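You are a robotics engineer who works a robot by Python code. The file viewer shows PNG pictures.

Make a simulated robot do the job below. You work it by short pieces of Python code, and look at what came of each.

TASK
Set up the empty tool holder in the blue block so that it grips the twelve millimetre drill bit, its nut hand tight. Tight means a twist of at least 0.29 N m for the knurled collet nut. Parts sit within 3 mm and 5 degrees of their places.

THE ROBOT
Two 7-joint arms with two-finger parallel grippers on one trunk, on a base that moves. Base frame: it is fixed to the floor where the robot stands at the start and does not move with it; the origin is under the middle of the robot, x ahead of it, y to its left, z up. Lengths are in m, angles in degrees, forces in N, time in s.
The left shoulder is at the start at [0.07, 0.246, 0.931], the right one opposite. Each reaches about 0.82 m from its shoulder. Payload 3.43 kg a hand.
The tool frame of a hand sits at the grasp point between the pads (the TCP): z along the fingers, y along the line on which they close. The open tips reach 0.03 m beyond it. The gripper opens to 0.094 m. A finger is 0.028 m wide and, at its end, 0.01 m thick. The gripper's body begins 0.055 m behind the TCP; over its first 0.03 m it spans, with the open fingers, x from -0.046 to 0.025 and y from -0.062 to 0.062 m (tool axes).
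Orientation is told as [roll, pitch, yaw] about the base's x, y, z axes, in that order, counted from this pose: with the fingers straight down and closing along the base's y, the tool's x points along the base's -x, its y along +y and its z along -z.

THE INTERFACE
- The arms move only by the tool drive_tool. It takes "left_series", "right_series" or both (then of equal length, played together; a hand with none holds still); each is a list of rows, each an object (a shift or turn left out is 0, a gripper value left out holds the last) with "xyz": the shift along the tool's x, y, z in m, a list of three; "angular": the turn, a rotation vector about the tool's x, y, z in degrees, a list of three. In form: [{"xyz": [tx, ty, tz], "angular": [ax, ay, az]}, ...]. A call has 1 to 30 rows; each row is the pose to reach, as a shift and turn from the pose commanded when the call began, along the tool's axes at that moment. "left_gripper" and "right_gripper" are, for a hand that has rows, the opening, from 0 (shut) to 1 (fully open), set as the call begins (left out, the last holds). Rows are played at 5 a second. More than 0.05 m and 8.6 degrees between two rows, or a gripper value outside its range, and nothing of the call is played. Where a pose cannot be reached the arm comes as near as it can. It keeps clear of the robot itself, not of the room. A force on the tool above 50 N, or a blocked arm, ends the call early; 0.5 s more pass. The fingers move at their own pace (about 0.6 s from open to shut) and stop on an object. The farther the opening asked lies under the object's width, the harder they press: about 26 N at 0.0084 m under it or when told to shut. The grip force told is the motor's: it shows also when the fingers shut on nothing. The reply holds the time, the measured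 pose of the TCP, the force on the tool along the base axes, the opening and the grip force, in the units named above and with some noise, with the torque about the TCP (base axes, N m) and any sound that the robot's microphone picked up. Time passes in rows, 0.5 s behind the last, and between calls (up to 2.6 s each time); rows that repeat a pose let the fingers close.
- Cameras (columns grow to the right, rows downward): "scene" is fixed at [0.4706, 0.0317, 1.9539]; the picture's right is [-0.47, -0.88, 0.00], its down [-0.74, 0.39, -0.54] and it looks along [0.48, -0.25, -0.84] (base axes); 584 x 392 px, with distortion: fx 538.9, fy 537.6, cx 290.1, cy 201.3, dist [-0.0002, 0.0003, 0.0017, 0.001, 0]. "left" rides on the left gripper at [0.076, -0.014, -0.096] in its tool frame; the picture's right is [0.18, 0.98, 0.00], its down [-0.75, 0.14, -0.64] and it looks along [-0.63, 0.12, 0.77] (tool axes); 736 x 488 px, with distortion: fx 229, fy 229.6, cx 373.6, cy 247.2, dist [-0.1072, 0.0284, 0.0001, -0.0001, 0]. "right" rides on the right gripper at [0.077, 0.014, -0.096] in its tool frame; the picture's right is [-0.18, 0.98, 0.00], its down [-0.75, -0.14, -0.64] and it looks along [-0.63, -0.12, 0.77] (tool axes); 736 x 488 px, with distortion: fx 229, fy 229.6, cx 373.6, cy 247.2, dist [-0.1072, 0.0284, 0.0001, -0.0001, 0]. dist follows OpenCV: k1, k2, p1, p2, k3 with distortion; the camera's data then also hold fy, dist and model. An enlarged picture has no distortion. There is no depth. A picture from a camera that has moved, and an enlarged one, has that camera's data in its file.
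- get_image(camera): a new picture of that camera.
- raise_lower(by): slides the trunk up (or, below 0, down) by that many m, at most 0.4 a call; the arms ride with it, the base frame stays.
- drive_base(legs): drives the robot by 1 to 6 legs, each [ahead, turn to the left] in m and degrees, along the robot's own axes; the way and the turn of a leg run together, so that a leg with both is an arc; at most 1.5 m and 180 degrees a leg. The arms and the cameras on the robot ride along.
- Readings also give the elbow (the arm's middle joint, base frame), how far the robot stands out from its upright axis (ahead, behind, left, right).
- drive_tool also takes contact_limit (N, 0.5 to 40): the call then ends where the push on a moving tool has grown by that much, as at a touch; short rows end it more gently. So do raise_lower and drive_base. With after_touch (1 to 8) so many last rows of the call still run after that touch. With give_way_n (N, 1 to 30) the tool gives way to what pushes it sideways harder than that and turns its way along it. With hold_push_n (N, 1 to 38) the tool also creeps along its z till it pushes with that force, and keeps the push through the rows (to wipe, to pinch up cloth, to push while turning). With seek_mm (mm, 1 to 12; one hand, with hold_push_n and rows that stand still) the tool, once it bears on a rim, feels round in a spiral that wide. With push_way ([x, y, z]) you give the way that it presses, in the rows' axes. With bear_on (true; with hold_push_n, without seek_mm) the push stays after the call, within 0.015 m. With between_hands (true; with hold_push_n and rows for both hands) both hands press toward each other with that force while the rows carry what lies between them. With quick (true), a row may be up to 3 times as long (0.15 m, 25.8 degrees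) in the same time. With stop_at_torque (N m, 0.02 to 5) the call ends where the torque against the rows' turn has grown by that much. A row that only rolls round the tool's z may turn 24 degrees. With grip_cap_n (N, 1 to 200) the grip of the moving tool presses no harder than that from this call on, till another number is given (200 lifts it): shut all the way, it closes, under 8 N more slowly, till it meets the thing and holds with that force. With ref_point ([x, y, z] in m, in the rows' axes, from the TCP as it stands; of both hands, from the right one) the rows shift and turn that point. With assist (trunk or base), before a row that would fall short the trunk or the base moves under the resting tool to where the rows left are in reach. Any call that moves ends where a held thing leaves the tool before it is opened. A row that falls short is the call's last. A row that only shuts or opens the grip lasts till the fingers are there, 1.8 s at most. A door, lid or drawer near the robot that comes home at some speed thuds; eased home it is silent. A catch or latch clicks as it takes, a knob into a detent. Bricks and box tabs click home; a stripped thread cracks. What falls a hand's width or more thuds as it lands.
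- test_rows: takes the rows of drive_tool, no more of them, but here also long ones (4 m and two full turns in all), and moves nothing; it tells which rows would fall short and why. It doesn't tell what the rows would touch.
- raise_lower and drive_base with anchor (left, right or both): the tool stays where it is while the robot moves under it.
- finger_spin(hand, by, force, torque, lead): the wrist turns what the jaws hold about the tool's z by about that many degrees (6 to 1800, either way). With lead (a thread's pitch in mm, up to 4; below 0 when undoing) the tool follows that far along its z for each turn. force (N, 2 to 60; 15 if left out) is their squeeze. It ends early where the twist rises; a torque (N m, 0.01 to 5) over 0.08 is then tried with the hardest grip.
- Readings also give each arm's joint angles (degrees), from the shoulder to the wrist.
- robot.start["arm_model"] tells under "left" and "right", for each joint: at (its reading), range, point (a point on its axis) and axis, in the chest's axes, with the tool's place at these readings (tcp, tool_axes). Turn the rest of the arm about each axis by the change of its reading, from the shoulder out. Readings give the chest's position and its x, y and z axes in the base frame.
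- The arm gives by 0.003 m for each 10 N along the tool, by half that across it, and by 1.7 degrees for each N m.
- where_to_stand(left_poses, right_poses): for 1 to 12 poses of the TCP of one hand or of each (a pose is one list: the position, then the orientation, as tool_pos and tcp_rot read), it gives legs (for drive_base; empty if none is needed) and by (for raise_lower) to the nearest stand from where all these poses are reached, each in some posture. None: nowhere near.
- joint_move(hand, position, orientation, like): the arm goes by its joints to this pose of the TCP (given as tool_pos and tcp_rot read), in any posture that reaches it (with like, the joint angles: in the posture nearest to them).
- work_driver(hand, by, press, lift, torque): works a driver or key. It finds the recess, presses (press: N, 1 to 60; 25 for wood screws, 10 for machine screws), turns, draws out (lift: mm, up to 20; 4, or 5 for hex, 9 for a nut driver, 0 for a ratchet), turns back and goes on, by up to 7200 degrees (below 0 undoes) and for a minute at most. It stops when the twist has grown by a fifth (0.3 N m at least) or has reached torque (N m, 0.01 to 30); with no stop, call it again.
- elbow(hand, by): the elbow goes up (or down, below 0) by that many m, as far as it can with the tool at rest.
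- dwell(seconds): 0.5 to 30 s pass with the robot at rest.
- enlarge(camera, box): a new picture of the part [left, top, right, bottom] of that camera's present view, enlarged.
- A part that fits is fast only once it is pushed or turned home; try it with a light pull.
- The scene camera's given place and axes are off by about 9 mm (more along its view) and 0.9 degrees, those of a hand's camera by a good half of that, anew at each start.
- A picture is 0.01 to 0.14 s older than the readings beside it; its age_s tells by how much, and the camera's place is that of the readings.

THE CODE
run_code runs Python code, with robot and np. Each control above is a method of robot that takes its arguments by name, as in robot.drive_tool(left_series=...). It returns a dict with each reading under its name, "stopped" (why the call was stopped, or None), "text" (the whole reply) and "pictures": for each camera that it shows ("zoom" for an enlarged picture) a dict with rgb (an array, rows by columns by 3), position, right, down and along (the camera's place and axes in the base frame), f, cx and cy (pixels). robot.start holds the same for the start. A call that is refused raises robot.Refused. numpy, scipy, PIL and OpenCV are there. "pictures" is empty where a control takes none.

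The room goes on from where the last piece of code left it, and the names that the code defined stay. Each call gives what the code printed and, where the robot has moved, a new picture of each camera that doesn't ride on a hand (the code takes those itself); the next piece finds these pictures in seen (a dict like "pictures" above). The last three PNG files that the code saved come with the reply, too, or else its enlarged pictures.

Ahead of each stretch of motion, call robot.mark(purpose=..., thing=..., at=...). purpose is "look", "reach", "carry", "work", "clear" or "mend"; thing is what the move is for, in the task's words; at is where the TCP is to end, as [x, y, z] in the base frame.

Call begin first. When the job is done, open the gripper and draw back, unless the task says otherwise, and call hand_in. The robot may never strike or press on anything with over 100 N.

Request:
begin()

```text
The code runs in /workdir/runs/start0.
time: 0.0
left_tool_pos: [0.5009, 0.1888, 1.1374]
left_tcp_rot: [0.0, 0.0, 0.0]
left_ft_force: [0.7, -1.0, -0.2]
left_moment: [0.01, 0.0, 0.0]
left_width: 0.0942
left_gripper_force: 0.1
left_joint angles: [159.4, 1.2, 14.6, 51.3, 47.2, -139.8, 64.9]
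left_elbow: [0.1991, 0.2438, 1.1922]
right_tool_pos: [0.3837, -0.1798, 1.1935]
right_tcp_rot: [0.1, -0.2, -0.1]
right_ft_force: [0.0, 0.4, -0.3]
right_moment: [-0.03, 0.02, 0.01]
right_width: 0.0942
right_gripper_force: 0.1
right_joint angles: [169.6, 19.7, 45.6, 66.3, 50.0, -163.9, 107.3]
right_elbow: [0.1424, -0.3227, 1.2011]
trunk travel left (down, up): [-0.511, 0.329]
robot x, y, heading: [0.0013, 0.002, -0.2]
stands out: [0.559, 0.272, 0.309, 0.403]
chest position: [0.001, 0.0001, 0.9304]
chest axes: [[1.0, 0.0, -0.0001], [0.0, 1.0, 0.0], [0.0001, 0.0, 1.0]]
at 0 s; pictures: scene
```

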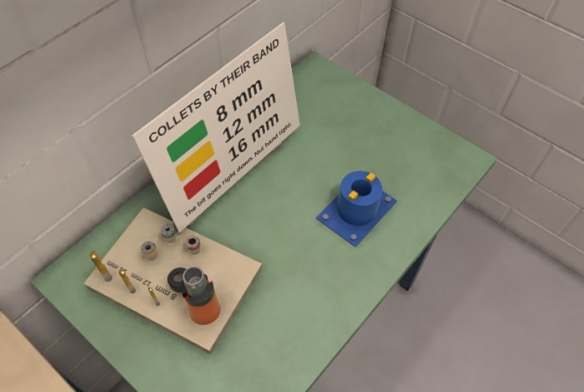

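```python
print(robot.start.keys())
print(robot.start['text'])
print(robot.start['arm_model'])
from PIL import Image
def save(p,name):
    Image.fromarray(p['rgb']).save(name)
r=robot.enlarge(camera='scene',box=[70,200,270,360]); z1=r['pictures']['zoom']; print({k:v for k,v in z1.items() if k!='rgb'}, z1['rgb'].shape)
r=robot.enlarge(camera='scene',box=[300,155,420,255]); z2=r['pictures']['zoom']
r=robot.enlarge(camera='scene',box=[120,10,320,240]); z3=r['pictures']['zoom']
```

```text
dict_keys(['stopped', 'text', 'time', 'left_tool_pos', 'left_tcp_rot', 'left_ft_force', 'left_moment', 'left_width', 'left_gripper_force', 'left_joint angles', 'left_elbow', 'right_tool_pos', 'right_tcp_rot', 'right_ft_force', 'right_moment', 'right_width', 'right_gripper_force', 'right_joint angles', 'right_elbow', 'trunk travel left (down, up)', 'robot x, y, heading', 'stands out', 'chest position', 'chest axes', 'pictures', 'arm_model'])
time: 0.0
left_tool_pos: [0.5009, 0.1888, 1.1374]
left_tcp_rot: [0.0, 0.0, 0.0]
left_ft_force: [0.7, -1.0, -0.2]
left_moment: [0.01, 0.0, 0.0]
left_width: 0.0942
left_gripper_force: 0.1
left_joint angles: [159.4, 1.2, 14.6, 51.3, 47.2, -139.8, 64.9]
left_elbow: [0.1991, 0.2438, 1.1922]
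right_tool_pos: [0.3837, -0.1798, 1.1935]
right_tcp_rot: [0.1, -0.2, -0.1]
right_ft_force: [0.0, 0.4, -0.3]
right_moment: [-0.03, 0.02, 0.01]
right_width: 0.0942
right_gripper_force: 0.1
right_joint angles: [169.6, 19.7, 45.6, 66.3, 50.0, -163.9, 107.3]
right_elbow: [0.1424, -0.3227, 1.2011]
trunk travel left (down, up): [-0.511, 0.329]
robot x, y, heading: [0.0013, 0.002, -0.2]
stands out: [0.559, 0.272, 0.309, 0.403]
chest position: [0.001, 0.0001, 0.9304]
chest axes: [[1.0, 0.0, -0.0001], [0.0, 1.0, 0.0], [0.0001, 0.0, 1.0]]
{'left': {'at': [159.35, 1.22, 14.55, 51.29, 47.25, -139.79, 64.93], 'range': [[-66.0, 170.0], [-23.0, 147.0], [-147.0, 147.0], [2.0, 144.0], [-164.0, 164.0], [-164.0, 164.0], [-172.0, 172.0]], 'point': [[0.0699, 0.1771, 0.0001], [0.0699, 0.2463, 0.0001], [0.1005, 0.2482, 0.0813], [0.1989, 0.245, 0.261], [0.2896, 0.2306, 0.3234], [0.5008, 0.1891, 0.3969], [0.5008, 0.1891, 0.3419]], 'axis': [[0.0, -1.0, 0.0], [-0.9358, 0.0, 0.3525], [-0.3524, -0.0214, -0.9356], [0.2278, 0.9677, -0.1079], [-0.9287, 0.1826, -0.3228], [-0.7845, -0.367, 0.4998], [-0.0004, -0.0001, 1.0]], 'slides': [False, False, False, False, False, False, False], 'tcp': [0.5009, 0.1891, 0.2069], 'tool_axes': [[-1.0, 0.0, -0.0004], [0.0, 1.0, 0.0001], [0.0004, 0.0001, -1.0]]}, 'right': {'at': [169.6, 19.65, 45.65, 66.28, 50.03, -163.87, 107.25], 'range': [[-66.0, 170.0], [-23.0, 147.0], [-147.0, 147.0], [2.0, 144.0], [-164.0, 164.0], [-164.0, 164.0], [-172.0, 172.0]], 'point': [[0.0699, -0.177, 0.0001], [0.0699, -0.2463, 0.0001], [0.0846, -0.2755, 0.0805], [0.1408, -0.3236, 0.2716], [0.2156, -0.2893, 0.3461], [0.3834, -0.1799, 0.4538], [0.3836, -0.1798, 0.3988]], 'axis': [[0.0, -1.0, 0.0], [0.9836, 0.0, -0.1804], [0.1699, -0.3363, 0.9263], [-0.6609, 0.6584, 0.3602], [0.7376, 0.4812, 0.4737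], [0.8285, 0.2585, -0.4968], [0.0035, 0.0021, -1.0]], 'slides': [False, False, False, False, False, False, False], 'tcp': [0.384, -0.1795, 0.2638], 'tool_axes': [[-1.0, -0.0008, -0.0034], [-0.0008, 1.0, 0.0021], [0.0035, 0.0021, -1.0]]}}
{'position': array([0.4706, 0.0317, 1.9539]), 'right': array([-0.4667, -0.8844,  0.    ]), 'down': array([-0.7441,  0.3927, -0.5405]), 'along': array([ 0.4781, -0.2523, -0.8413]), 'f': 1316.3, 'cx': 585.6, 'cy': 3.4, 'age_s': 0.044} (391, 584, 3)
at 0 s; pictures: 002_zoom.png, 003_zoom.png, 004_zoom.png
```

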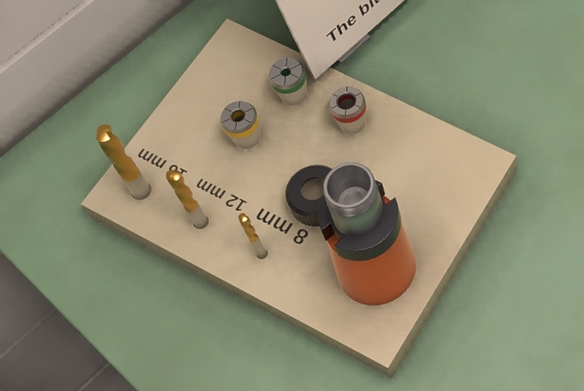

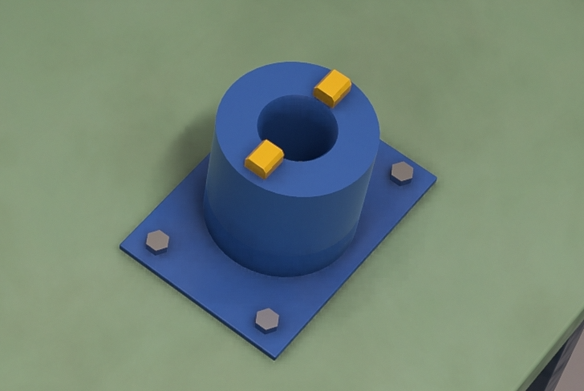

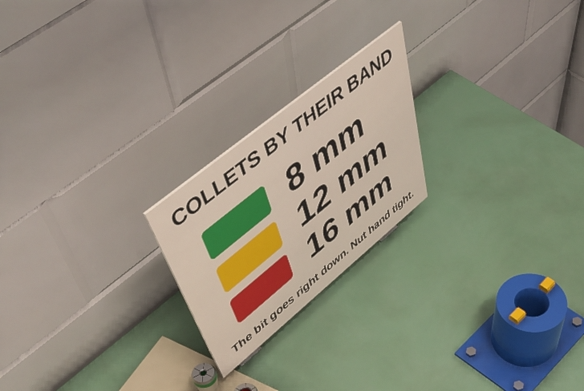

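```python
L0=robot.get_image(camera='left')['pictures']['left']; R0=robot.get_image(camera='right')['pictures']['right']
save(L0,'L0.png'); save(R0,'R0.png')
for p in (L0,R0): print({k:v for k,v in p.items() if k!='rgb'})
z4=robot.enlarge(camera='scene',box=[150,255,250,335])['pictures']['zoom']; save(z4,'z4.png')
S0=robot.start['pictures']['scene'];print({k:v for k,v in S0.items() if k!='rgb'})
```

```text
{'position': array([0.4249, 0.1738, 1.2348]), 'right': array([-1.848e-01,  9.828e-01,  8.000e-04]), 'down': array([0.7535, 0.1412, 0.642 ]), 'along': array([ 0.6309,  0.1193, -0.7667]), 'f': 229.0, 'cx': 373.6, 'cy': 247.2, 'fy': 229.6, 'dist': array([-1.072e-01,  2.840e-02,  1.000e-04, -1.000e-04,  0.000e+00]), 'model': 'radial', 'age_s': 0.017}
{'position': array([ 0.3102, -0.1658,  1.2892]), 'right': array([0.1841, 0.9828, 0.0027]), 'down': array([ 0.7518, -0.1427,  0.6438]), 'along': array([ 0.6332, -0.1165, -0.7652]), 'f': 229.0, 'cx': 373.6, 'cy': 247.2, 'fy': 229.6, 'dist': array([-1.072e-01,  2.840e-02,  1.000e-04, -1.000e-04,  0.000e+00]), 'model': 'radial', 'age_s': 0.021}
{'position': array([0.4706, 0.0317, 1.9539]), 'right': array([-0.4667, -0.8844,  0.    ]), 'down': array([-0.7441,  0.3927, -0.5405]), 'along': array([ 0.4781, -0.2523, -0.8413]), 'f': 538.9, 'cx': 290.1, 'cy': 201.3, 'fy': 537.6, 'dist': array([-0.0002,  0.0003,  0.0017,  0.001 ,  0.    ]), 'model': 'radial', 'age_s': 0.044}
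at 0 s; pictures: L0.png, R0.png, z4.png
```

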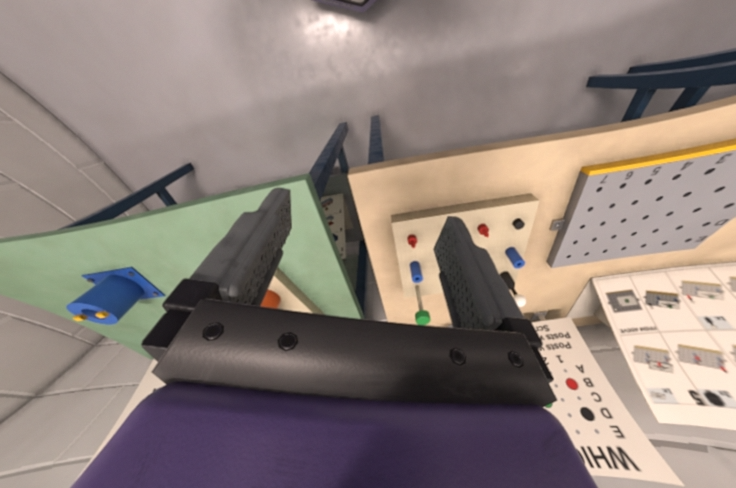

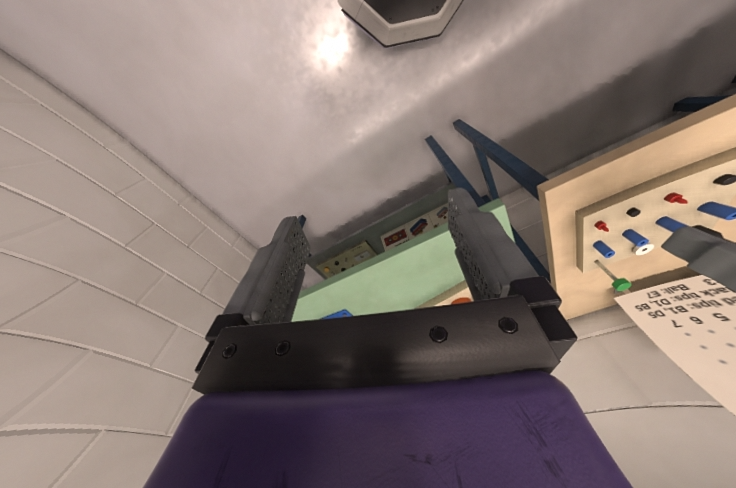

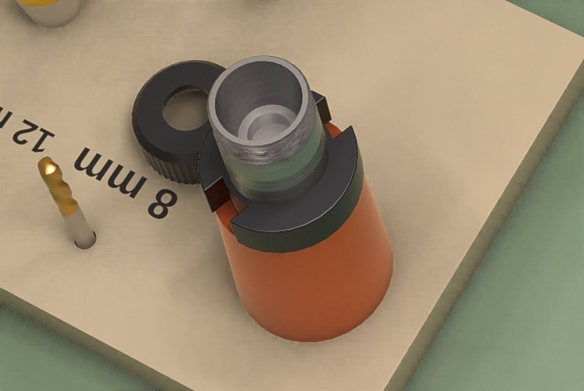

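```python
import cv2
from scipy.spatial.transform import Rotation as Rot
from scipy.optimize import least_squares
def Kof(p):
    return np.array([[p['f'],0,p['cx']],[0,p.get('fy',p['f']),p['cy']],[0,0,1.]]), np.array(p.get('dist',np.zeros(5)),float)
def Rof(p):
    M=np.stack([p['right'],p['down'],p['along']],1); u,s,vt=np.linalg.svd(M); return u@vt
def ray(p,uv):
    K,d=Kof(p)
    n=cv2.undistortPointsIter(np.array([[uv]],float),K,d,None,None,(3,100,1e-10))[0,0]
    v=Rof(p)@np.array([n[0],n[1],1.]); return np.array(p['position'],float), v/np.linalg.norm(v)
def proj(p,X):
    K,d=Kof(p); X=np.atleast_2d(X).astype(float)
    Xc=(X-p['position'])@Rof(p)
    return cv2.projectPoints(Xc,np.zeros(3),np.zeros(3),K,d)[0][:,0]
def atz(p,uv,z):
    o,v=ray(p,uv); return o+v*(z-o[2])/v[2]
def tri(*obs):
    A=np.zeros((3,3));b=np.zeros(3);rs=[]
    for p,uv in obs:
        o,v=ray(p,uv);M=np.eye(3)-np.outer(v,v);A+=M;b+=M@o;rs.append((o,M))
    X=np.linalg.solve(A,b); return X,[round(float(np.linalg.norm(M@(X-o))),4) for o,M in rs]
np.set_printoptions(precision=4,suppress=True)
zl1=robot.enlarge(camera='left',box=[55,255,175,335])['pictures']['zoom']; save(zl1,'a.png')
zl2=robot.enlarge(camera='left',box=[240,160,390,330])['pictures']['zoom']; save(zl2,'b.png')
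zr1=robot.enlarge(camera='right',box=[290,190,530,340])['pictures']['zoom']; save(zr1,'c.png')
```

```text
at 0 s; pictures: a.png, b.png, c.png
```

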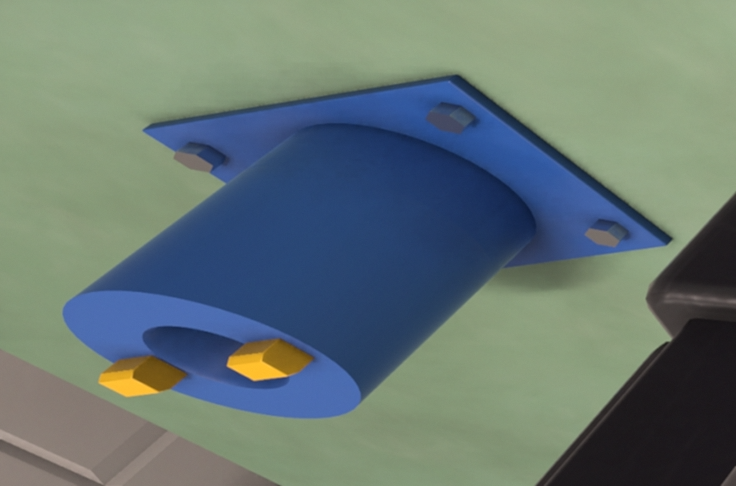

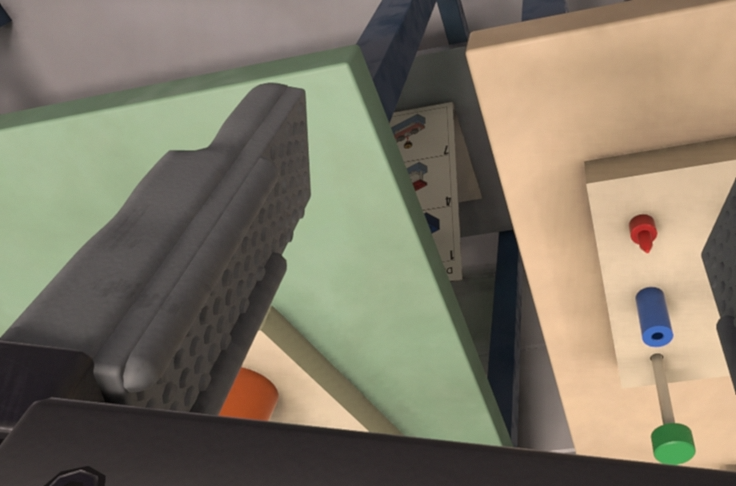

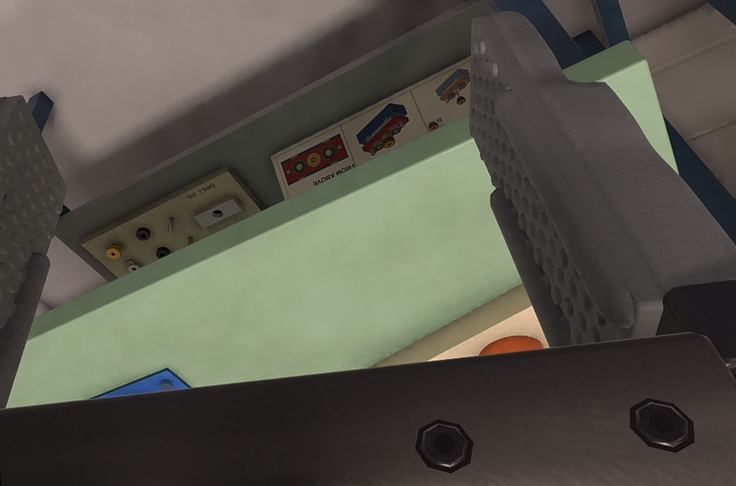

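```python
for n,a,b in [('bolt1',(267,318),(447,120)),('bolt2',(157,240),(603,235)),('bolt3',(402,171),(193,160)),('c1',(274,357),(452,80)),('c2',(120,246),(667,243)),('c3',(437,178),(144,130)),('k1',(264,154),(255,361)),('k2',(333,83),(125,378))]:
    print(n,tri((z2,a),(zl1,b)))
print(tri((z2,(274,357)),(zr1,(168,371))))
print(tri((zl2,(351,63)),(zr1,(644,61))))
for z in (0.85,0.9,0.95):
    print(z,[atz(S0,uv,z) for uv in [(33,281),(311,51),(495,160),(305,391)]])
```

```text
bolt1 (array([ 0.939 , -0.3796,  0.8616]), [0.0018, 0.0018])
bolt2 (array([ 1.0154, -0.3484,  0.8629]), [0.0016, 0.0016])
bolt3 (array([ 0.9885, -0.5072,  0.8628]), [0.0021, 0.0021])
c1 (array([ 0.9172, -0.3715,  0.8561]), [0.002, 0.002])
c2 (array([ 1.0251, -0.328 ,  0.8574]), [0.0019, 0.0019])
c3 (array([ 0.9774, -0.5261,  0.8569]), [0.0028, 0.0028])
k1 (array([ 0.9902, -0.4   ,  0.9539]), [0.0002, 0.0002])
k2 (array([ 1.0139, -0.4612,  0.9542]), [0.0004, 0.0004])
(array([ 0.9166, -0.3728,  0.8535]), [0.0009, 0.0009])
(array([0.6158, 0.0846, 0.8377]), [0.0, 0.0])
0.85 [array([1.1786, 0.3051, 0.85  ]), array([ 1.5398, -0.6026,  0.85  ]), array([ 0.9649, -0.8221,  0.85  ]), array([ 0.688 , -0.1163,  0.85  ])]
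0.9 [array([1.1466, 0.2927, 0.9   ]), array([ 1.4913, -0.5739,  0.9   ]), array([ 0.9425, -0.7834,  0.9   ]), array([ 0.6781, -0.1096,  0.9   ])]
0.95 [array([1.1145, 0.2803, 0.95  ]), array([ 1.4429, -0.5451,  0.95  ]), array([ 0.9201, -0.7448,  0.95  ]), array([ 0.6683, -0.1029,  0.95  ])]
at 0 s; pictures: none, as the robot has not moved
```

```python
z5=robot.enlarge(camera='scene',box=[130,212,220,272])['pictures']['zoom']; save(z5,'a.png')
z6=robot.enlarge(camera='scene',box=[75,240,185,315])['pictures']['zoom']; save(z6,'b.png')
z7=robot.enlarge(camera='scene',box=[160,260,230,310])['pictures']['zoom']; save(z7,'c.png')
for z in (0.86,0.87,0.88):
    print(z,[atz(z1,uv,z) for uv in [(82,204),(227,19),(517,156),(392,369)]])
print([atz(z1,uv,.85) for uv in [(393,378),(515,174)]])
```

```text
0.86 [array([1.1139, 0.2045, 0.86  ]), array([1.2402, 0.0231, 0.86  ]), array([ 0.9741, -0.1627,  0.86  ]), array([0.8458, 0.0172, 0.86  ])]
0.87 [array([1.108 , 0.2029, 0.87  ]), array([1.2331, 0.0232, 0.87  ]), array([ 0.9695, -0.1609,  0.87  ]), array([0.8423, 0.0173, 0.87  ])]
0.88 [array([1.1022, 0.2014, 0.88  ]), array([1.2261, 0.0232, 0.88  ]), array([ 0.9649, -0.1592,  0.88  ]), array([0.8389, 0.0175, 0.88  ])]
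[array([0.8418, 0.0194, 0.85  ]), array([ 0.9632, -0.1548,  0.85  ])]
at 0 s; pictures: a.png, b.png, c.png
```

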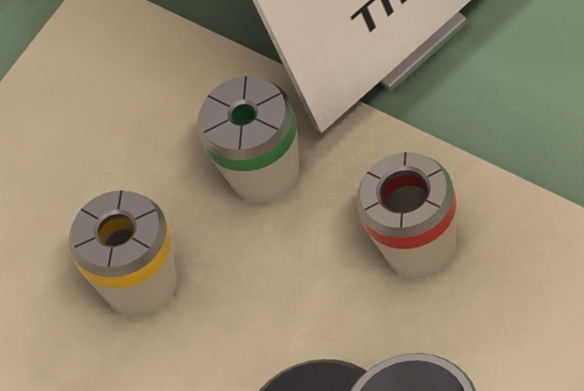

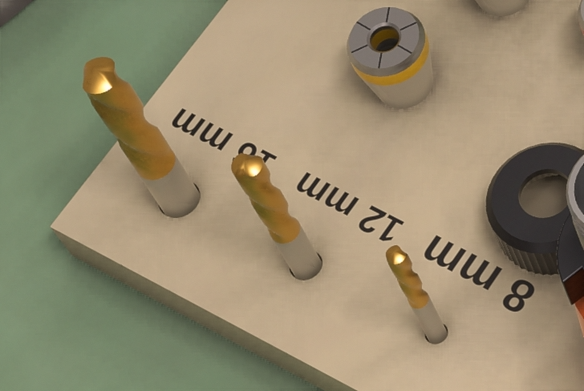

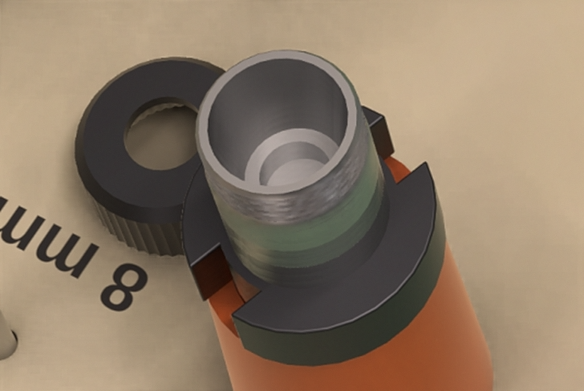

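```python
def height(p,uv,xy):
    o,v=ray(p,uv); t=np.dot(np.array(xy[:2])-o[:2],v[:2])/np.dot(v[:2],v[:2]); X=o+t*v; return X, np.linalg.norm(X[:2]-xy[:2])
zt=0.872
def scale(p,X): return np.dot(np.array(X)-p['position'],p['along'])/p['f']
for n,p,b,t in [('bit12',z6,(306,265),(247,160)),('bit16',z6,(179,198),(97,70)),('bit8',z6,(436,334),(396,252)),('colY',z5,(145,289),(116,229)),('colG',z5,(268,175),(244,113)),('colR',z5,(424,251),(404,189))]:
    B=atz(p,b,zt); print(n,B,height(p,t,B),scale(p,B))
def fitcirc(p,pts,z):
    P=np.array([atz(p,u,z)[:2] for u in pts]); A=np.c_[2*P,np.ones(len(P))]; s=np.linalg.lstsq(A,(P**2).sum(1),rcond=None)[0]; r=np.sqrt(s[2]+s[0]**2+s[1]**2); return s[:2],r,np.std(np.linalg.norm(P-s[:2],axis=1))
print('cup',fitcirc(z4,[(238,295),(262,327),(305,341),(350,331),(382,302),(394,265)],zt))
for z in (0.98,1.0,1.02,1.04):
    print(z,'top',fitcirc(z7,[(195,122),(278,50),(361,118),(280,194),(220,173),(340,170)],z))
for z in (0.96,0.97,0.98,0.99):
    print(z,'flange',fitcirc(z7,[(234,314),(290,332),(360,318),(415,270),(436,215),(426,162),(183,235),(191,266)],z))
for z in (0.89,0.9):
    print(z,'nut',fitcirc(z7,[(124,135),(168,97),(168,170),(137,160),(138,108)],z))
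print('sign',atz(z1,(316,78),0.86),atz(z3,(428,200),0.86),atz(z3,(224,376),0.86))
```

```text
bit12 [1.0408 0.1147 0.872 ] (array([1.0411, 0.113 , 0.9706]), np.float64(0.0016866103982432895)) 0.00041439741840674637
bit16 [1.0947 0.152  0.872 ] (array([1.0949, 0.1507, 0.9875]), np.float64(0.0013157880840164466)) 0.00042022731163381415
bit8 [0.987  0.0776 0.872 ] (array([0.9872, 0.0761, 0.9529]), np.float64(0.001495708488586841)) 0.0004085601768534351
colY [1.0997 0.0488 0.872 ] (array([1.0997, 0.049 , 0.9164]), np.float64(0.00016994358307575604)) 0.0003455496714022695
colG [ 1.122 -0.005  0.872] (array([ 1.122, -0.005,  0.916]), np.float64(3.761030696486079e-05)) 0.0003524875954726242
colR [ 1.0684 -0.0421  0.872 ] (array([ 1.0684, -0.0421,  0.9171]), np.float64(6.427195202189778e-05)) 0.00034783164776791797
cup (array([ 0.9299, -0.0063]), np.float64(0.03451833128636011), np.float64(0.00016996343006434964))
0.98 top (array([ 0.9589, -0.0103]), np.float64(0.020439230920571684), np.float64(0.0006389435052159817))
1.0 top (array([ 0.9489, -0.0095]), np.float64(0.02001949109264964), np.float64(0.0006258221682158625))
1.02 top (array([ 0.9389, -0.0086]), np.float64(0.019599751264748513), np.float64(0.0006127008312160997))
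1.04 top (array([ 0.9289, -0.0077]), np.float64(0.019180011436805113), np.float64(0.0005995794942158751))
0.96 flange (array([ 0.9416, -0.0081]), np.float64(0.03198766970067737), np.float64(0.0001302930039908315))
0.97 flange (array([ 0.9368, -0.0077]), np.float64(0.031665829780152165), np.float64(0.00012898207729809794))
0.98 flange (array([ 0.9321, -0.0073]), np.float64(0.0313439898596241), np.float64(0.00012767115060535245))
0.99 flange (array([ 0.9274, -0.0069]), np.float64(0.03102214993912699), np.float64(0.00012636022391263846))
0.89 nut (array([1.0156, 0.0151]), np.float64(0.011012433617546119), np.float64(0.00027466047264925516))
0.9 nut (array([1.0104, 0.0153]), np.float64(0.010908923573195266), np.float64(0.0002720788345945759))
sign [ 1.1374 -0.0296  0.86  ] [ 1.2862 -0.4289  0.86  ] [ 1.1394 -0.0305  0.86  ]
at 0 s; pictures: none, as the robot has not moved
```

```python
zr2=robot.enlarge(camera='right',box=[310,0,490,120])['pictures']['zoom']; save(zr2,'a.png')
zr3=robot.enlarge(camera='right',box=[390,105,600,245])['pictures']['zoom']; save(zr3,'b.png')
zl3=robot.enlarge(camera='left',box=[40,90,420,290])['pictures']['zoom']; save(zl3,'c.png')
poses=[[0.93,-0.007,1.02,0,0,0],[0.93,-0.007,1.13,0,0,0],[1.012,0.015,0.905,0,0,0],[1.1,0.049,0.92,0,0,0],[1.041,0.114,0.96,0,0,0],[1.002,-0.431,1.0,0,0,0],[1.002,-0.431,1.15,0,0,0]]
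print(robot.where_to_stand(left_poses=poses)['text'])
print(robot.where_to_stand(right_poses=poses)['text'])
print(robot.where_to_stand(left_poses=poses[:5],right_poses=poses[5:])['text'])
```

```text
legs: [[0.0, -35.5], [0.6452, 0.0], [0.0, 20.5]]
by: 0.2
legs: [[0.0, -18.4], [0.4743, 0.0], [0.0, 78.4]]
by: 0.1
legs: [[0.0, -23.2], [0.5712, 0.0], [0.0, 23.2]]
by: 0.2
at 0 s; pictures: scene, a.png, b.png, c.png
```

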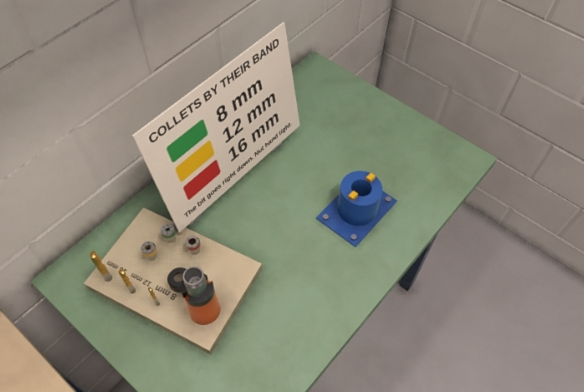

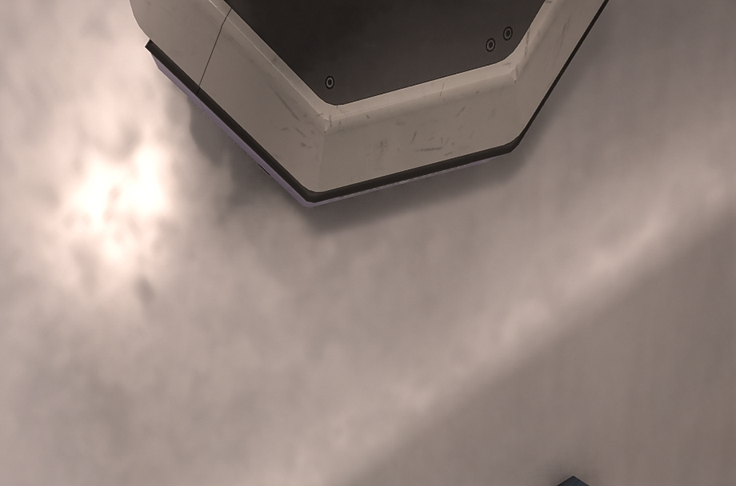

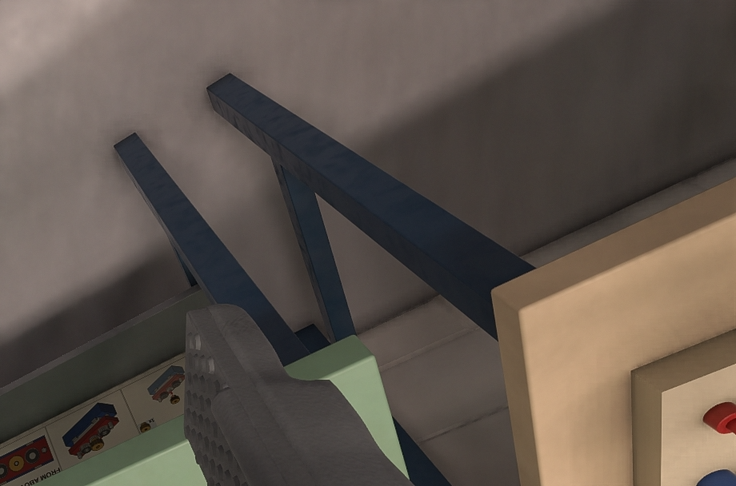

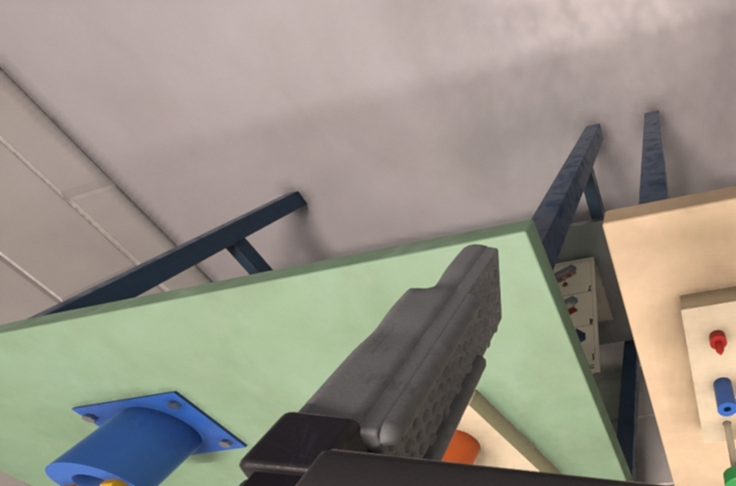

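```python
print('green leg L',atz(zr3,(124,138),0),atz(zl3,(594,125),0))
print('wood leg',atz(zr3,(219,80),0),atz(zl3,(652,112),0))
print('green leg R',atz(zl3,(303,197),0))
print('wall',atz(zl3,(0,66),0),atz(zl3,(210,278),0))
print('wood corner',tri((zr3,(520,306)),(zl3,(602,221))))
print('wood edge',atz(zr3,(735,203),0.85),atz(L0,(735,105),0.85))
for z in (0.05,0.1): print('base',[atz(zr2,u,z) for u in [(148,45),(310,205),(515,152),(607,0)]])
for z in (0.25,0.3): print('basetop',[atz(zr2,u,z) for u in [(333,105),(508,60)]])
for z in (0.2,0.25,0.3,0.35): print('shelf',z,atz(zr3,(0,393),z),atz(zr3,(200,292),z),atz(zl3,(590,225),z))
```

```text
green leg L [0.6733 0.066  0.    ] [0.6807 0.0725 0.    ]
wood leg [0.6154 0.2166 0.    ] [0.6219 0.2202 0.    ]
green leg R [ 1.0326 -0.7646  0.    ]
wall [ 0.8233 -1.3914  0.    ] [ 1.3881 -1.1736  0.    ]
wood corner (array([0.5801, 0.1588, 0.8605]), [0.0011, 0.0011])
wood edge [0.538  0.2724 0.85  ] [0.3698 0.7141 0.85  ]
base [array([ 0.1019, -0.2521,  0.05  ]), array([ 0.2564, -0.1017,  0.05  ]), array([0.2556, 0.1322, 0.05  ]), array([0.1592, 0.2241, 0.05  ])]
base [array([ 0.1103, -0.2486,  0.1   ]), array([ 0.2585, -0.1043,  0.1   ]), array([0.2578, 0.1202, 0.1   ]), array([0.1653, 0.2083, 0.1   ])]
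basetop [array([ 0.2023, -0.0812,  0.25  ]), array([0.2035, 0.0769, 0.25  ])]
basetop [array([ 0.2075, -0.0852,  0.3   ]), array([0.2087, 0.0653, 0.3   ])]
shelf 0.2 [ 0.9995 -0.1991  0.2   ] [0.8709 0.1437 0.2   ] [0.8739 0.1018 0.2   ]
shelf 0.25 [ 0.9679 -0.1975  0.25  ] [0.8452 0.1295 0.25  ] [0.8522 0.1053 0.25  ]
shelf 0.3 [ 0.9362 -0.196   0.3   ] [0.8194 0.1153 0.3   ] [0.8305 0.1087 0.3   ]
shelf 0.35 [ 0.9046 -0.1945  0.35  ] [0.7937 0.1011 0.35  ] [0.8088 0.1122 0.35  ]
at 0 s; pictures: none, as the robot has not moved
```

```python
for i in range(3):
    r=robot.get_image(camera='left'); p=r['pictures']['left']; print(r['text'],p['position'],p['along'],p['right'])
print(r.keys())
# sign
def signres(q):
    x,y,a,W,H,l=q; d=np.array([np.cos(a),np.sin(a),0]); n=np.array([-np.sin(a),np.cos(a),0]); up=np.cos(l)*np.array([0,0,1])+np.sin(l)*n
    P0=np.array([x,y,0.855]); P=np.array([P0,P0+W*d,P0+W*d+H*up,P0+H*up]); signres.P=P
    return (proj(z3,P)-np.array([(224,376),(428,200),(401,21),(144,212)])).ravel()
s=least_squares(signres,[1.14,-0.03,-1.2,0.42,0.3,0]); print(s.x,s.fun,signres.P)
AM=robot.start['arm_model']
def fk(h,q,allp=False):
    m=AM[h]; R=np.eye(3); t=np.zeros(3); pts=[]
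    for i in range(7):
        a=np.array(m['axis'][i]);a/=np.linalg.norm(a);p=np.array(m['point'][i]); pts.append(R@p+t)
        Ri=Rot.from_rotvec(a*np.radians(q[i]-m['at'][i])).as_matrix(); t=R@(p-Ri@p)+t; R=R@Ri
    out=(R@np.array(m['tcp'])+t, R@np.array(m['tool_axes']).T)
    return out+(np.array(pts),) if allp else out
R00=np.diag([-1.,1,-1])
def Rtool(rpy): return Rot.from_euler('xyz',rpy,degrees=True).as_matrix()@R00
def Rz(d): return Rot.from_euler('z',d,degrees=True).as_matrix()
def ik(h,P,rpy,stand,q0):
    x,y,hd,cz=stand; Pc=Rz(-hd)@(np.array(P)-[x,y,cz]); Rc=Rz(-hd)@Rtool(rpy); rg=np.array(AM[h]['range'])
    def f(q):
        p,R=fk(h,q); return np.r_[(p-Pc)*1000,Rot.from_matrix(R@Rc.T).as_rotvec()*300,(q-q0)*0.003]
    s=least_squares(f,np.clip(q0,rg[:,0]+.1,rg[:,1]-.1),bounds=(rg[:,0],rg[:,1])); return s.x,np.linalg.norm(s.fun[:6])
T=[('hold',[0.93,-0.007,1.025],35),('holdup',[0.93,-0.007,1.12],35),('blkup',[1.002,-0.431,1.15],21),('blk',[1.002,-0.431,1.0],21),('col',[1.1,0.049,0.92],0),('nut',[1.012,0.015,0.905],15),('bit',[1.041,0.114,0.96],30)]
for st in [(0.525,-0.375,-15,1.13),(0.53,-0.39,-15,1.08),(0.53,-0.39,-20,1.18)]:
    q=np.array(AM['left']['at']); print(st)
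    for n,P,yw in T:
        q,e=ik('left',P,[0,0,yw],st,q); print('  ',n,q.round(0),round(e,2))
```

```text
taken [0.4249 0.1738 1.2348] [ 0.6309  0.1193 -0.7667] [-0.1848  0.9828  0.0008]
taken [0.4249 0.1738 1.2348] [ 0.6309  0.1193 -0.7667] [-0.1848  0.9828  0.0008]
taken [0.4249 0.1738 1.2348] [ 0.6309  0.1193 -0.7667] [-0.1848  0.9828  0.0008]
dict_keys(['stopped', 'text', 'taken', 'pictures'])
[ 1.1414 -0.0303 -1.213   0.4282  0.3164  0.1668] [-0.0109  0.7724 -0.217  -0.6616  0.1539  0.6053  0.0312 -0.6712] [[ 1.1414 -0.0303  0.855 ]
 [ 1.2913 -0.4314  0.855 ]
 [ 1.3405 -0.413   1.167 ]
 [ 1.1906 -0.0119  1.167 ]]
(0.525, -0.375, -15, 1.13)
   hold [170.  -6. -47. 129.  30. -57.   9.] 0.0
   holdup [170. -18. -55. 121.  43. -81.  11.] 0.0
   blkup [169. -23.   8.  88.  49. -93.  72.] 0.0
   blk [158. -23.  13. 100.  37. -63.  63.] 0.0
   col [147.  33. -26.  89.   2. -56.  -1.] 0.0
   nut [156.  24. -35. 113.   3. -40.   5.] 0.0
   bit [157.  29. -43.  94.  11. -58.  13.] 0.0
(0.53, -0.39, -15, 1.08)
   hold [170. -12. -53. 125.  37. -70.   7.] 0.0
   holdup [170. -19. -60. 114.  46. -92.  13.] 0.0
   blkup [170. -11.  16.  85.  38. -99.  84.] 0.0
   blk [164. -15.  16. 101.  30. -69.  69.] 0.0
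   col [157.  37. -26.  88.  -6. -65.   6.] 0.0
   nut [167.  26. -37. 113.  -5. -50.  14.] 0.0
   bit [166.  31. -43.  91.   4. -68.  21.] 0.0
(0.53, -0.39, -20, 1.18)
   hold [170.   5. -56. 133.  21. -44.   4.] 0.0
   holdup [170. -11. -61. 127.  35. -68.   4.] 0.0
   blkup [170. -11.  12. 103.  31. -77.  73.] 0.0
   blk [155. -16.  12. 110.  26. -49.  61.] 0.0
   col [149.  43. -33.  90.  -6. -49.  -4.] 0.0
   nut [156.  34. -42. 113.  -4. -31.   2.] 0.0
   bit [159.  38. -50.  95.   5. -50.   9.] 0.0
at 0 s; pictures: none, as the robot has not moved
```

```python
def endof(legs,s=(0.0013,0.002,0)):
    x,y,h=s;h=np.radians(h)
    for d,t in legs:
        t=np.radians(t); c=d if abs(t)<1e-9 else 2*d/t*np.sin(t/2); x+=c*np.cos(h+t/2); y+=c*np.sin(h+t/2); h+=t
    return np.array([x,y,np.degrees(h)])
mk=lambda q:[[0.1,q[0]],[q[1],0],[0.1,-10-q[0]]]
s=least_squares(lambda q:endof(mk(q))[:2]-[0.50,-0.37],[-40,0.4]); legs=[[round(float(a),3),round(float(b),1)] for a,b in mk(s.x)]; print(legs)
robot.mark(purpose='reach',thing='tool holder',at=[0.93,-0.007,1.02])
r=robot.drive_base(legs=legs); print(r['text']); last=r
```

```text
[[0.1, -42.5], [0.433, 0.0], [0.1, 32.5]]
time: 6.5
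left_tool_pos: [1.0263, -0.2901, 1.1365]
left_tcp_rot: [0.1, -0.1, -11.6]
left_ft_force: [-0.4, 1.4, -0.2]
left_moment: [-0.01, 0.02, -0.01]
left_width: 0.0942
left_gripper_force: 0.0
left_joint angles: [159.5, 1.2, 14.5, 51.4, 47.2, -139.7, 64.9]
left_elbow: [0.7456, -0.1768, 1.1909]
right_tool_pos: [0.84, -0.6285, 1.193]
right_tcp_rot: [0.2, 0.0, -11.6]
right_ft_force: [0.4, -0.7, 0.2]
right_moment: [0.02, 0.03, 0.0]
right_width: 0.0942
right_gripper_force: 0.1
right_joint angles: [169.6, 19.7, 45.6, 66.3, 49.8, -163.6, 107.0]
right_elbow: [0.572, -0.7197, 1.2019]
trunk travel left (down, up): [-0.511, 0.329]
robot x, y, heading: [0.4975, -0.3748, -11.7]
stands out: [0.559, 0.272, 0.309, 0.403]
chest position: [0.4991, -0.3752, 0.9321]
chest axes: [[0.9797, -0.2006, -0.0005], [0.2006, 0.9797, -0.0003], [0.0005, 0.0002, 1.0]]
at 7 s; pictures: scene
```

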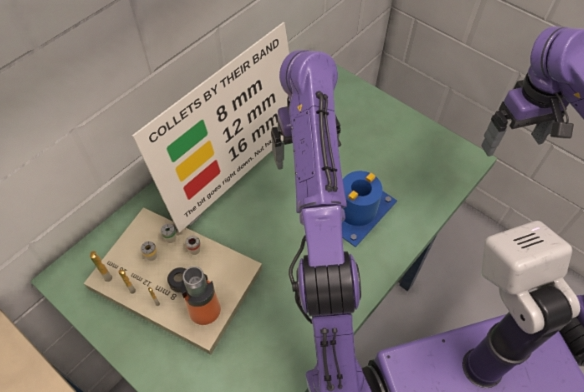

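```python
L1=robot.get_image(camera='left')['pictures']['left']; R1=robot.get_image(camera='right')['pictures']['right']
def zoomat(cam,full,X,w,name=None):
    u,v=proj(full,X)[0]; H,W=full['rgb'].shape[:2]; h=w*H/W
    u=min(max(u,w/2),W-w/2); v=min(max(v,h/2),H-h/2)
    z=robot.enlarge(camera=cam,box=[int(round(u-w/2)),int(round(v-h/2)),int(round(u+w/2)),int(round(v+h/2))])['pictures']['zoom']
    if name: save(z,name)
    return z
def mount(p,r,h='left'):
    R=Rtool(r[h+'_tcp_rot']); return R.T@(p['position']-r[h+'_tool_pos']), R.T@Rof(p)
print(mount(L0,robot.start)); print(mount(L1,last)); print(mount(R0,robot.start,'right')); print(mount(R1,last,'right'))
rd1=last
R1b=zoomat('right',R1,[1.002,-0.431,0.92],110)
save(L1,'a.png')
L1b=zoomat('left',L1,[1.002,-0.431,0.92],140,'b.png')
L1h=zoomat('left',L1,[0.93,-0.007,0.98],130,'c.png')
```

```text
(array([ 0.076 , -0.015 , -0.0974]), array([[ 0.1848, -0.7536, -0.6309],
       [ 0.9828,  0.1412,  0.1193],
       [-0.0008, -0.642 ,  0.7667]]))
(array([ 0.0747, -0.0151, -0.0985]), array([[ 0.1856, -0.7551, -0.6288],
       [ 0.9826,  0.1423,  0.1192],
       [-0.0006, -0.64  ,  0.7684]]))
(array([ 0.0732,  0.014 , -0.0959]), array([[-0.1824, -0.7543, -0.6307],
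       [ 0.9832, -0.1402, -0.1167],
       [-0.0004, -0.6414,  0.7672]]))
(array([ 0.0751,  0.0149, -0.0964]), array([[-0.1842, -0.7517, -0.6332],
       [ 0.9829, -0.1402, -0.1195],
       [ 0.001 , -0.6444,  0.7647]]))
at 7 s; pictures: a.png, b.png, c.png
```

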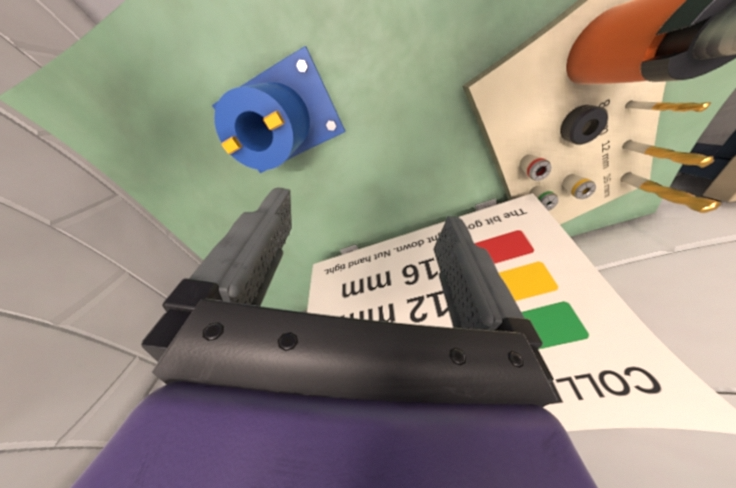

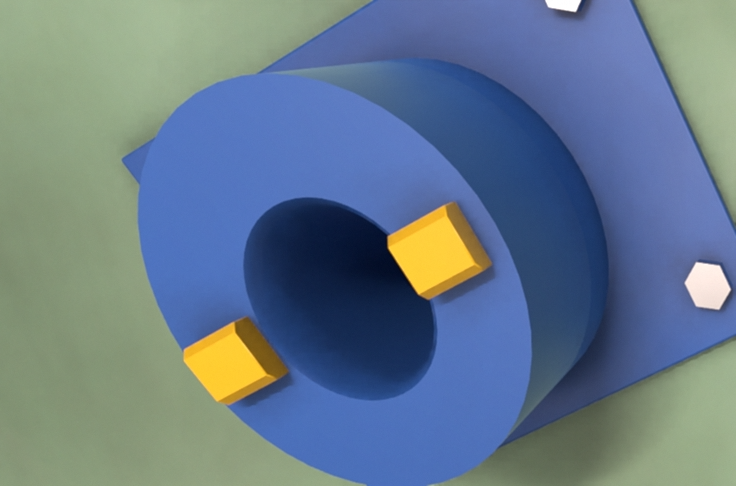

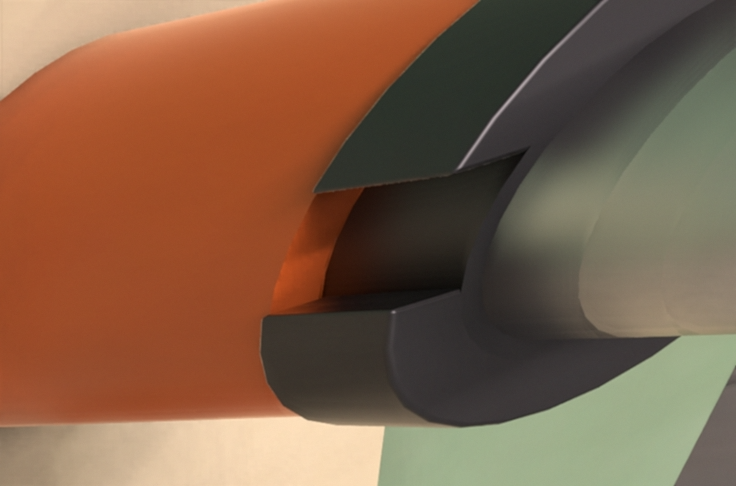

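```python
L1b2=robot.enlarge(camera='left',box=[175,38,385,178])['pictures']['zoom']; save(L1b2,'a.png')
L1t=robot.enlarge(camera='left',box=[455,75,675,221])['pictures']['zoom']; save(L1t,'b.png')
L1d=robot.enlarge(camera='left',box=[545,90,735,216])['pictures']['zoom']; save(L1d,'c.png')
for p in (L1,L1b,L1b2,L1t): print({k:v for k,v in p.items() if k!='rgb'})
```

```text
{'position': array([ 0.9499, -0.29  ,  1.2348]), 'right': array([0.0158, 0.9999, 0.002 ]), 'down': array([ 0.767 , -0.0133,  0.6415]), 'along': array([ 0.6415, -0.0086, -0.7671]), 'f': 229.0, 'cx': 373.6, 'cy': 247.2, 'fy': 229.6, 'dist': array([-0.1072,  0.0284,  0.0001, -0.0001,  0.    ]), 'model': 'radial', 'age_s': 0.018}
{'position': array([ 0.9499, -0.29  ,  1.2348]), 'right': array([0.0158, 0.9999, 0.002 ]), 'down': array([ 0.767 , -0.0133,  0.6415]), 'along': array([ 0.6415, -0.0086, -0.7671]), 'f': 1015.8, 'cx': 902.5, 'cy': 842.5, 'age_s': 0.018}
{'position': array([ 0.9499, -0.29  ,  1.2348]), 'right': array([0.0158, 0.9999, 0.002 ]), 'down': array([ 0.767 , -0.0133,  0.6415]), 'along': array([ 0.6415, -0.0086, -0.7671]), 'f': 685.5, 'cx': 680.0, 'cy': 695.0, 'age_s': 0.018}
{'position': array([ 0.9499, -0.29  ,  1.2348]), 'right': array([0.0158, 0.9999, 0.002 ]), 'down': array([ 0.767 , -0.0133,  0.6415]), 'along': array([ 0.6415, -0.0086, -0.7671]), 'f': 668.2, 'cx': -241.1, 'cy': 559.9, 'age_s': 0.018}
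at 7 s; pictures: a.png, b.png, c.png
```

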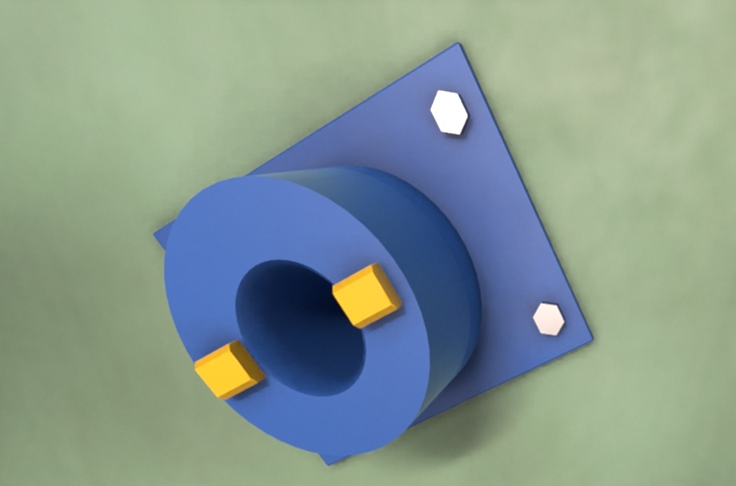

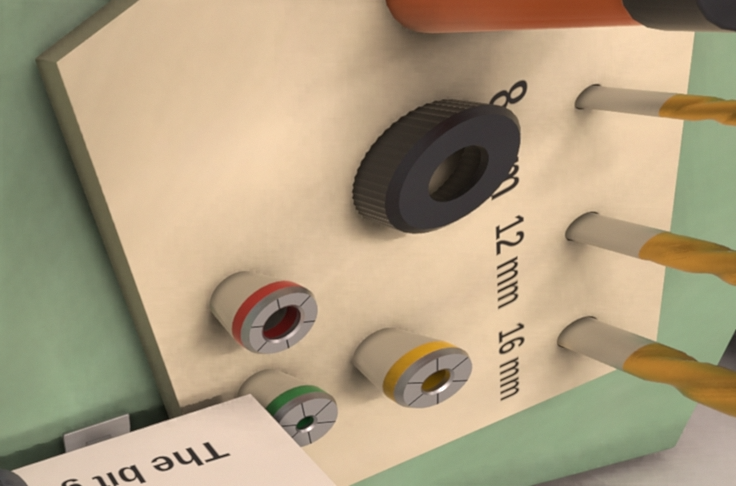

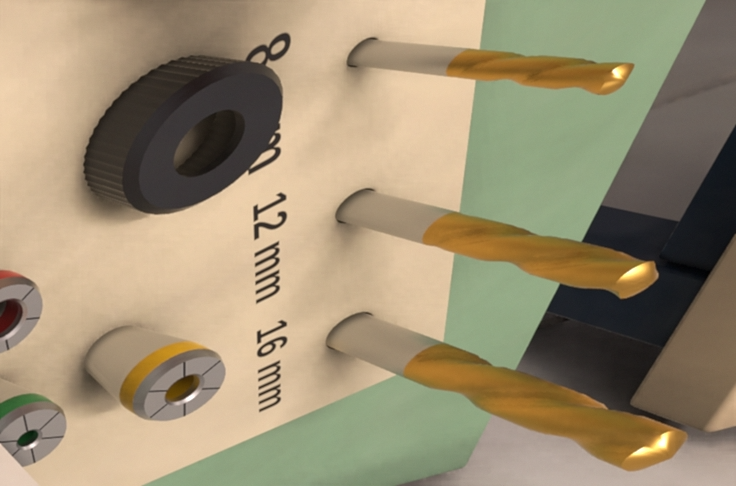

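```python
robot.mark(purpose='reach',thing='tool holder',at=[0.93,-0.007,1.02])
r=robot.raise_lower(by=0.2,anchor='left'); print(r['text']); last=r; rd2=r
L2=robot.get_image(camera='left')['pictures']['left']; print(mount(L2,r))
L2b=robot.enlarge(camera='left',box=[175,38,385,178])['pictures']['zoom']
L2t=robot.enlarge(camera='left',box=[455,75,675,221])['pictures']['zoom']
R2=robot.get_image(camera='right')['pictures']['right']; save(R2,'a.png')
R2b=zoomat('right',R2,[1.002,-0.431,0.92],110,'b.png')
print('collet',tri((z5,(116,229)),(L1d,(183,389))))
print('nut',tri((z7,(168,133)),(L1d,(209,143))))
print('bit',tri((z6,(306,265)),(L1d,(358,207))),tri((z6,(247,160)),(L1d,(643,280))))
print('slot',tri((z7,(426,162)),(L1h,(459,170))),tri((z7,(385,116)),(L1h,(393,311))))
print('key',tri((z2,(264,154)),(L1b,(435,250))),tri((z2,(333,83)),(L1b,(226,363))))
```

```text
time: 10.0
left_tool_pos: [1.0275, -0.2908, 1.1362]
left_tcp_rot: [0.1, -0.1, -11.6]
left_ft_force: [-0.4, 0.0, 0.1]
left_moment: [0.02, 0.02, 0.0]
left_width: 0.0942
left_gripper_force: 0.1
left_joint angles: [163.4, 3.3, 11.8, 92.1, 18.2, -86.0, 37.5]
left_elbow: [0.7288, -0.1597, 1.4005]
right_tool_pos: [0.8396, -0.628, 1.393]
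right_tcp_rot: [0.2, -0.1, -11.6]
right_ft_force: [-0.2, 0.6, -0.4]
right_moment: [0.01, 0.0, 0.01]
right_width: 0.0942
right_gripper_force: 0.0
right_joint angles: [169.5, 19.9, 45.9, 66.5, 49.4, -163.4, 107.0]
right_elbow: [0.5736, -0.7199, 1.4002]
trunk travel left (down, up): [-0.711, 0.129]
robot x, y, heading: [0.4975, -0.3748, -11.7]
stands out: [0.56, 0.272, 0.312, 0.405]
chest position: [0.4979, -0.3751, 1.1304]
chest axes: [[0.9797, -0.2007, 0.0], [0.2007, 0.9797, 0.0], [0.0, -0.0001, 1.0]]
(array([ 0.0767, -0.0144, -0.0967]), array([[ 0.1825, -0.7553, -0.6295],
       [ 0.9832,  0.1411,  0.1157],
       [ 0.0014, -0.64  ,  0.7684]]))
collet (array([1.1005, 0.0491, 0.9187]), [0.0019, 0.0019])
nut (array([1.011 , 0.0151, 0.9019]), [0.0018, 0.0018])
bit (array([1.04  , 0.1147, 0.8777]), [0.002, 0.002]) (array([1.0392, 0.1128, 0.9753]), [0.0008, 0.0008])
slot (array([ 0.928 , -0.0372,  0.9899]), [0.0013, 0.0013]) (array([ 0.9444, -0.0331,  0.99  ]), [0.0014, 0.0014])
key (array([ 0.9985, -0.4084,  0.9381]), [0.0013, 0.0013]) (array([ 1.0226, -0.4708,  0.9406]), [0.0025, 0.0025])
at 10 s; pictures: scene, a.png, b.png
```

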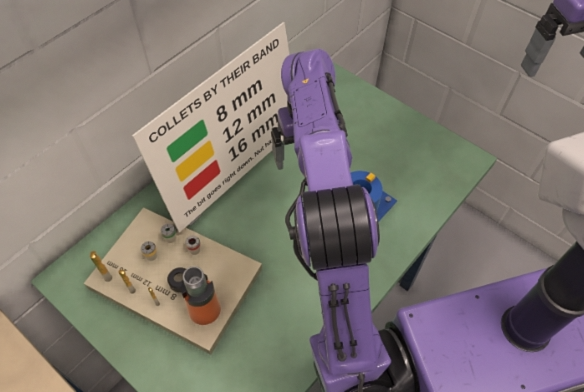

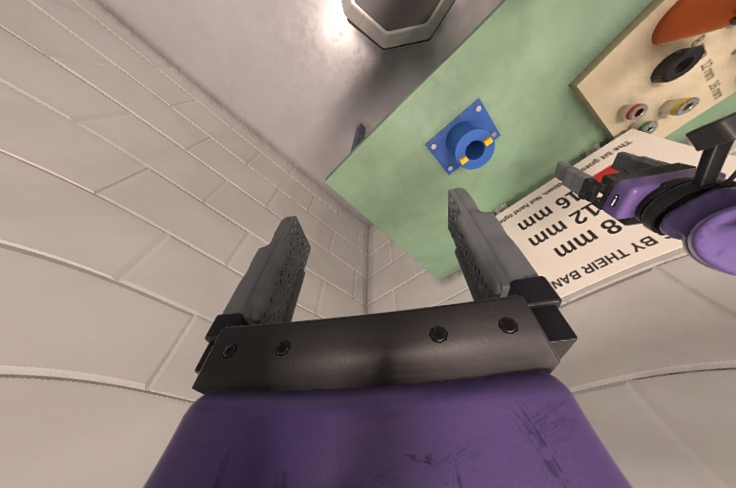

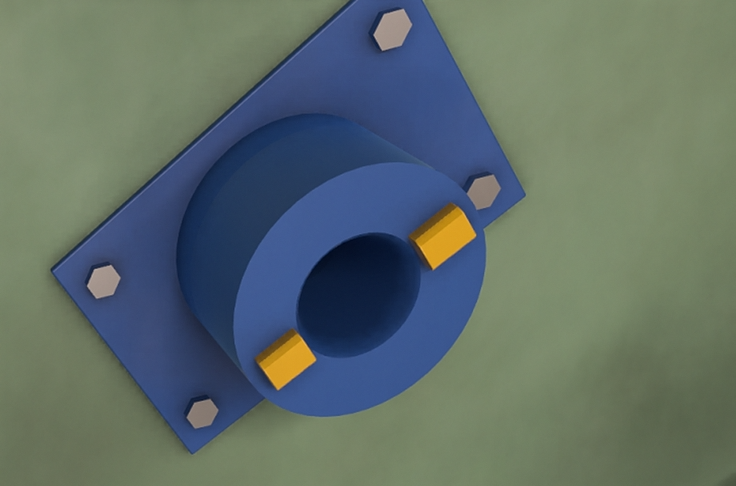

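```python
F1=robot.enlarge(camera='left',box=[215,175,335,255])['pictures']['zoom']; save(F1,'a.png')
F2=robot.enlarge(camera='left',box=[400,205,520,285])['pictures']['zoom']; save(F2,'b.png')
F3=robot.enlarge(camera='left',box=[130,150,580,448])['pictures']['zoom']; save(F3,'c.png')
```

```text
at 10 s; pictures: a.png, b.png, c.png
```

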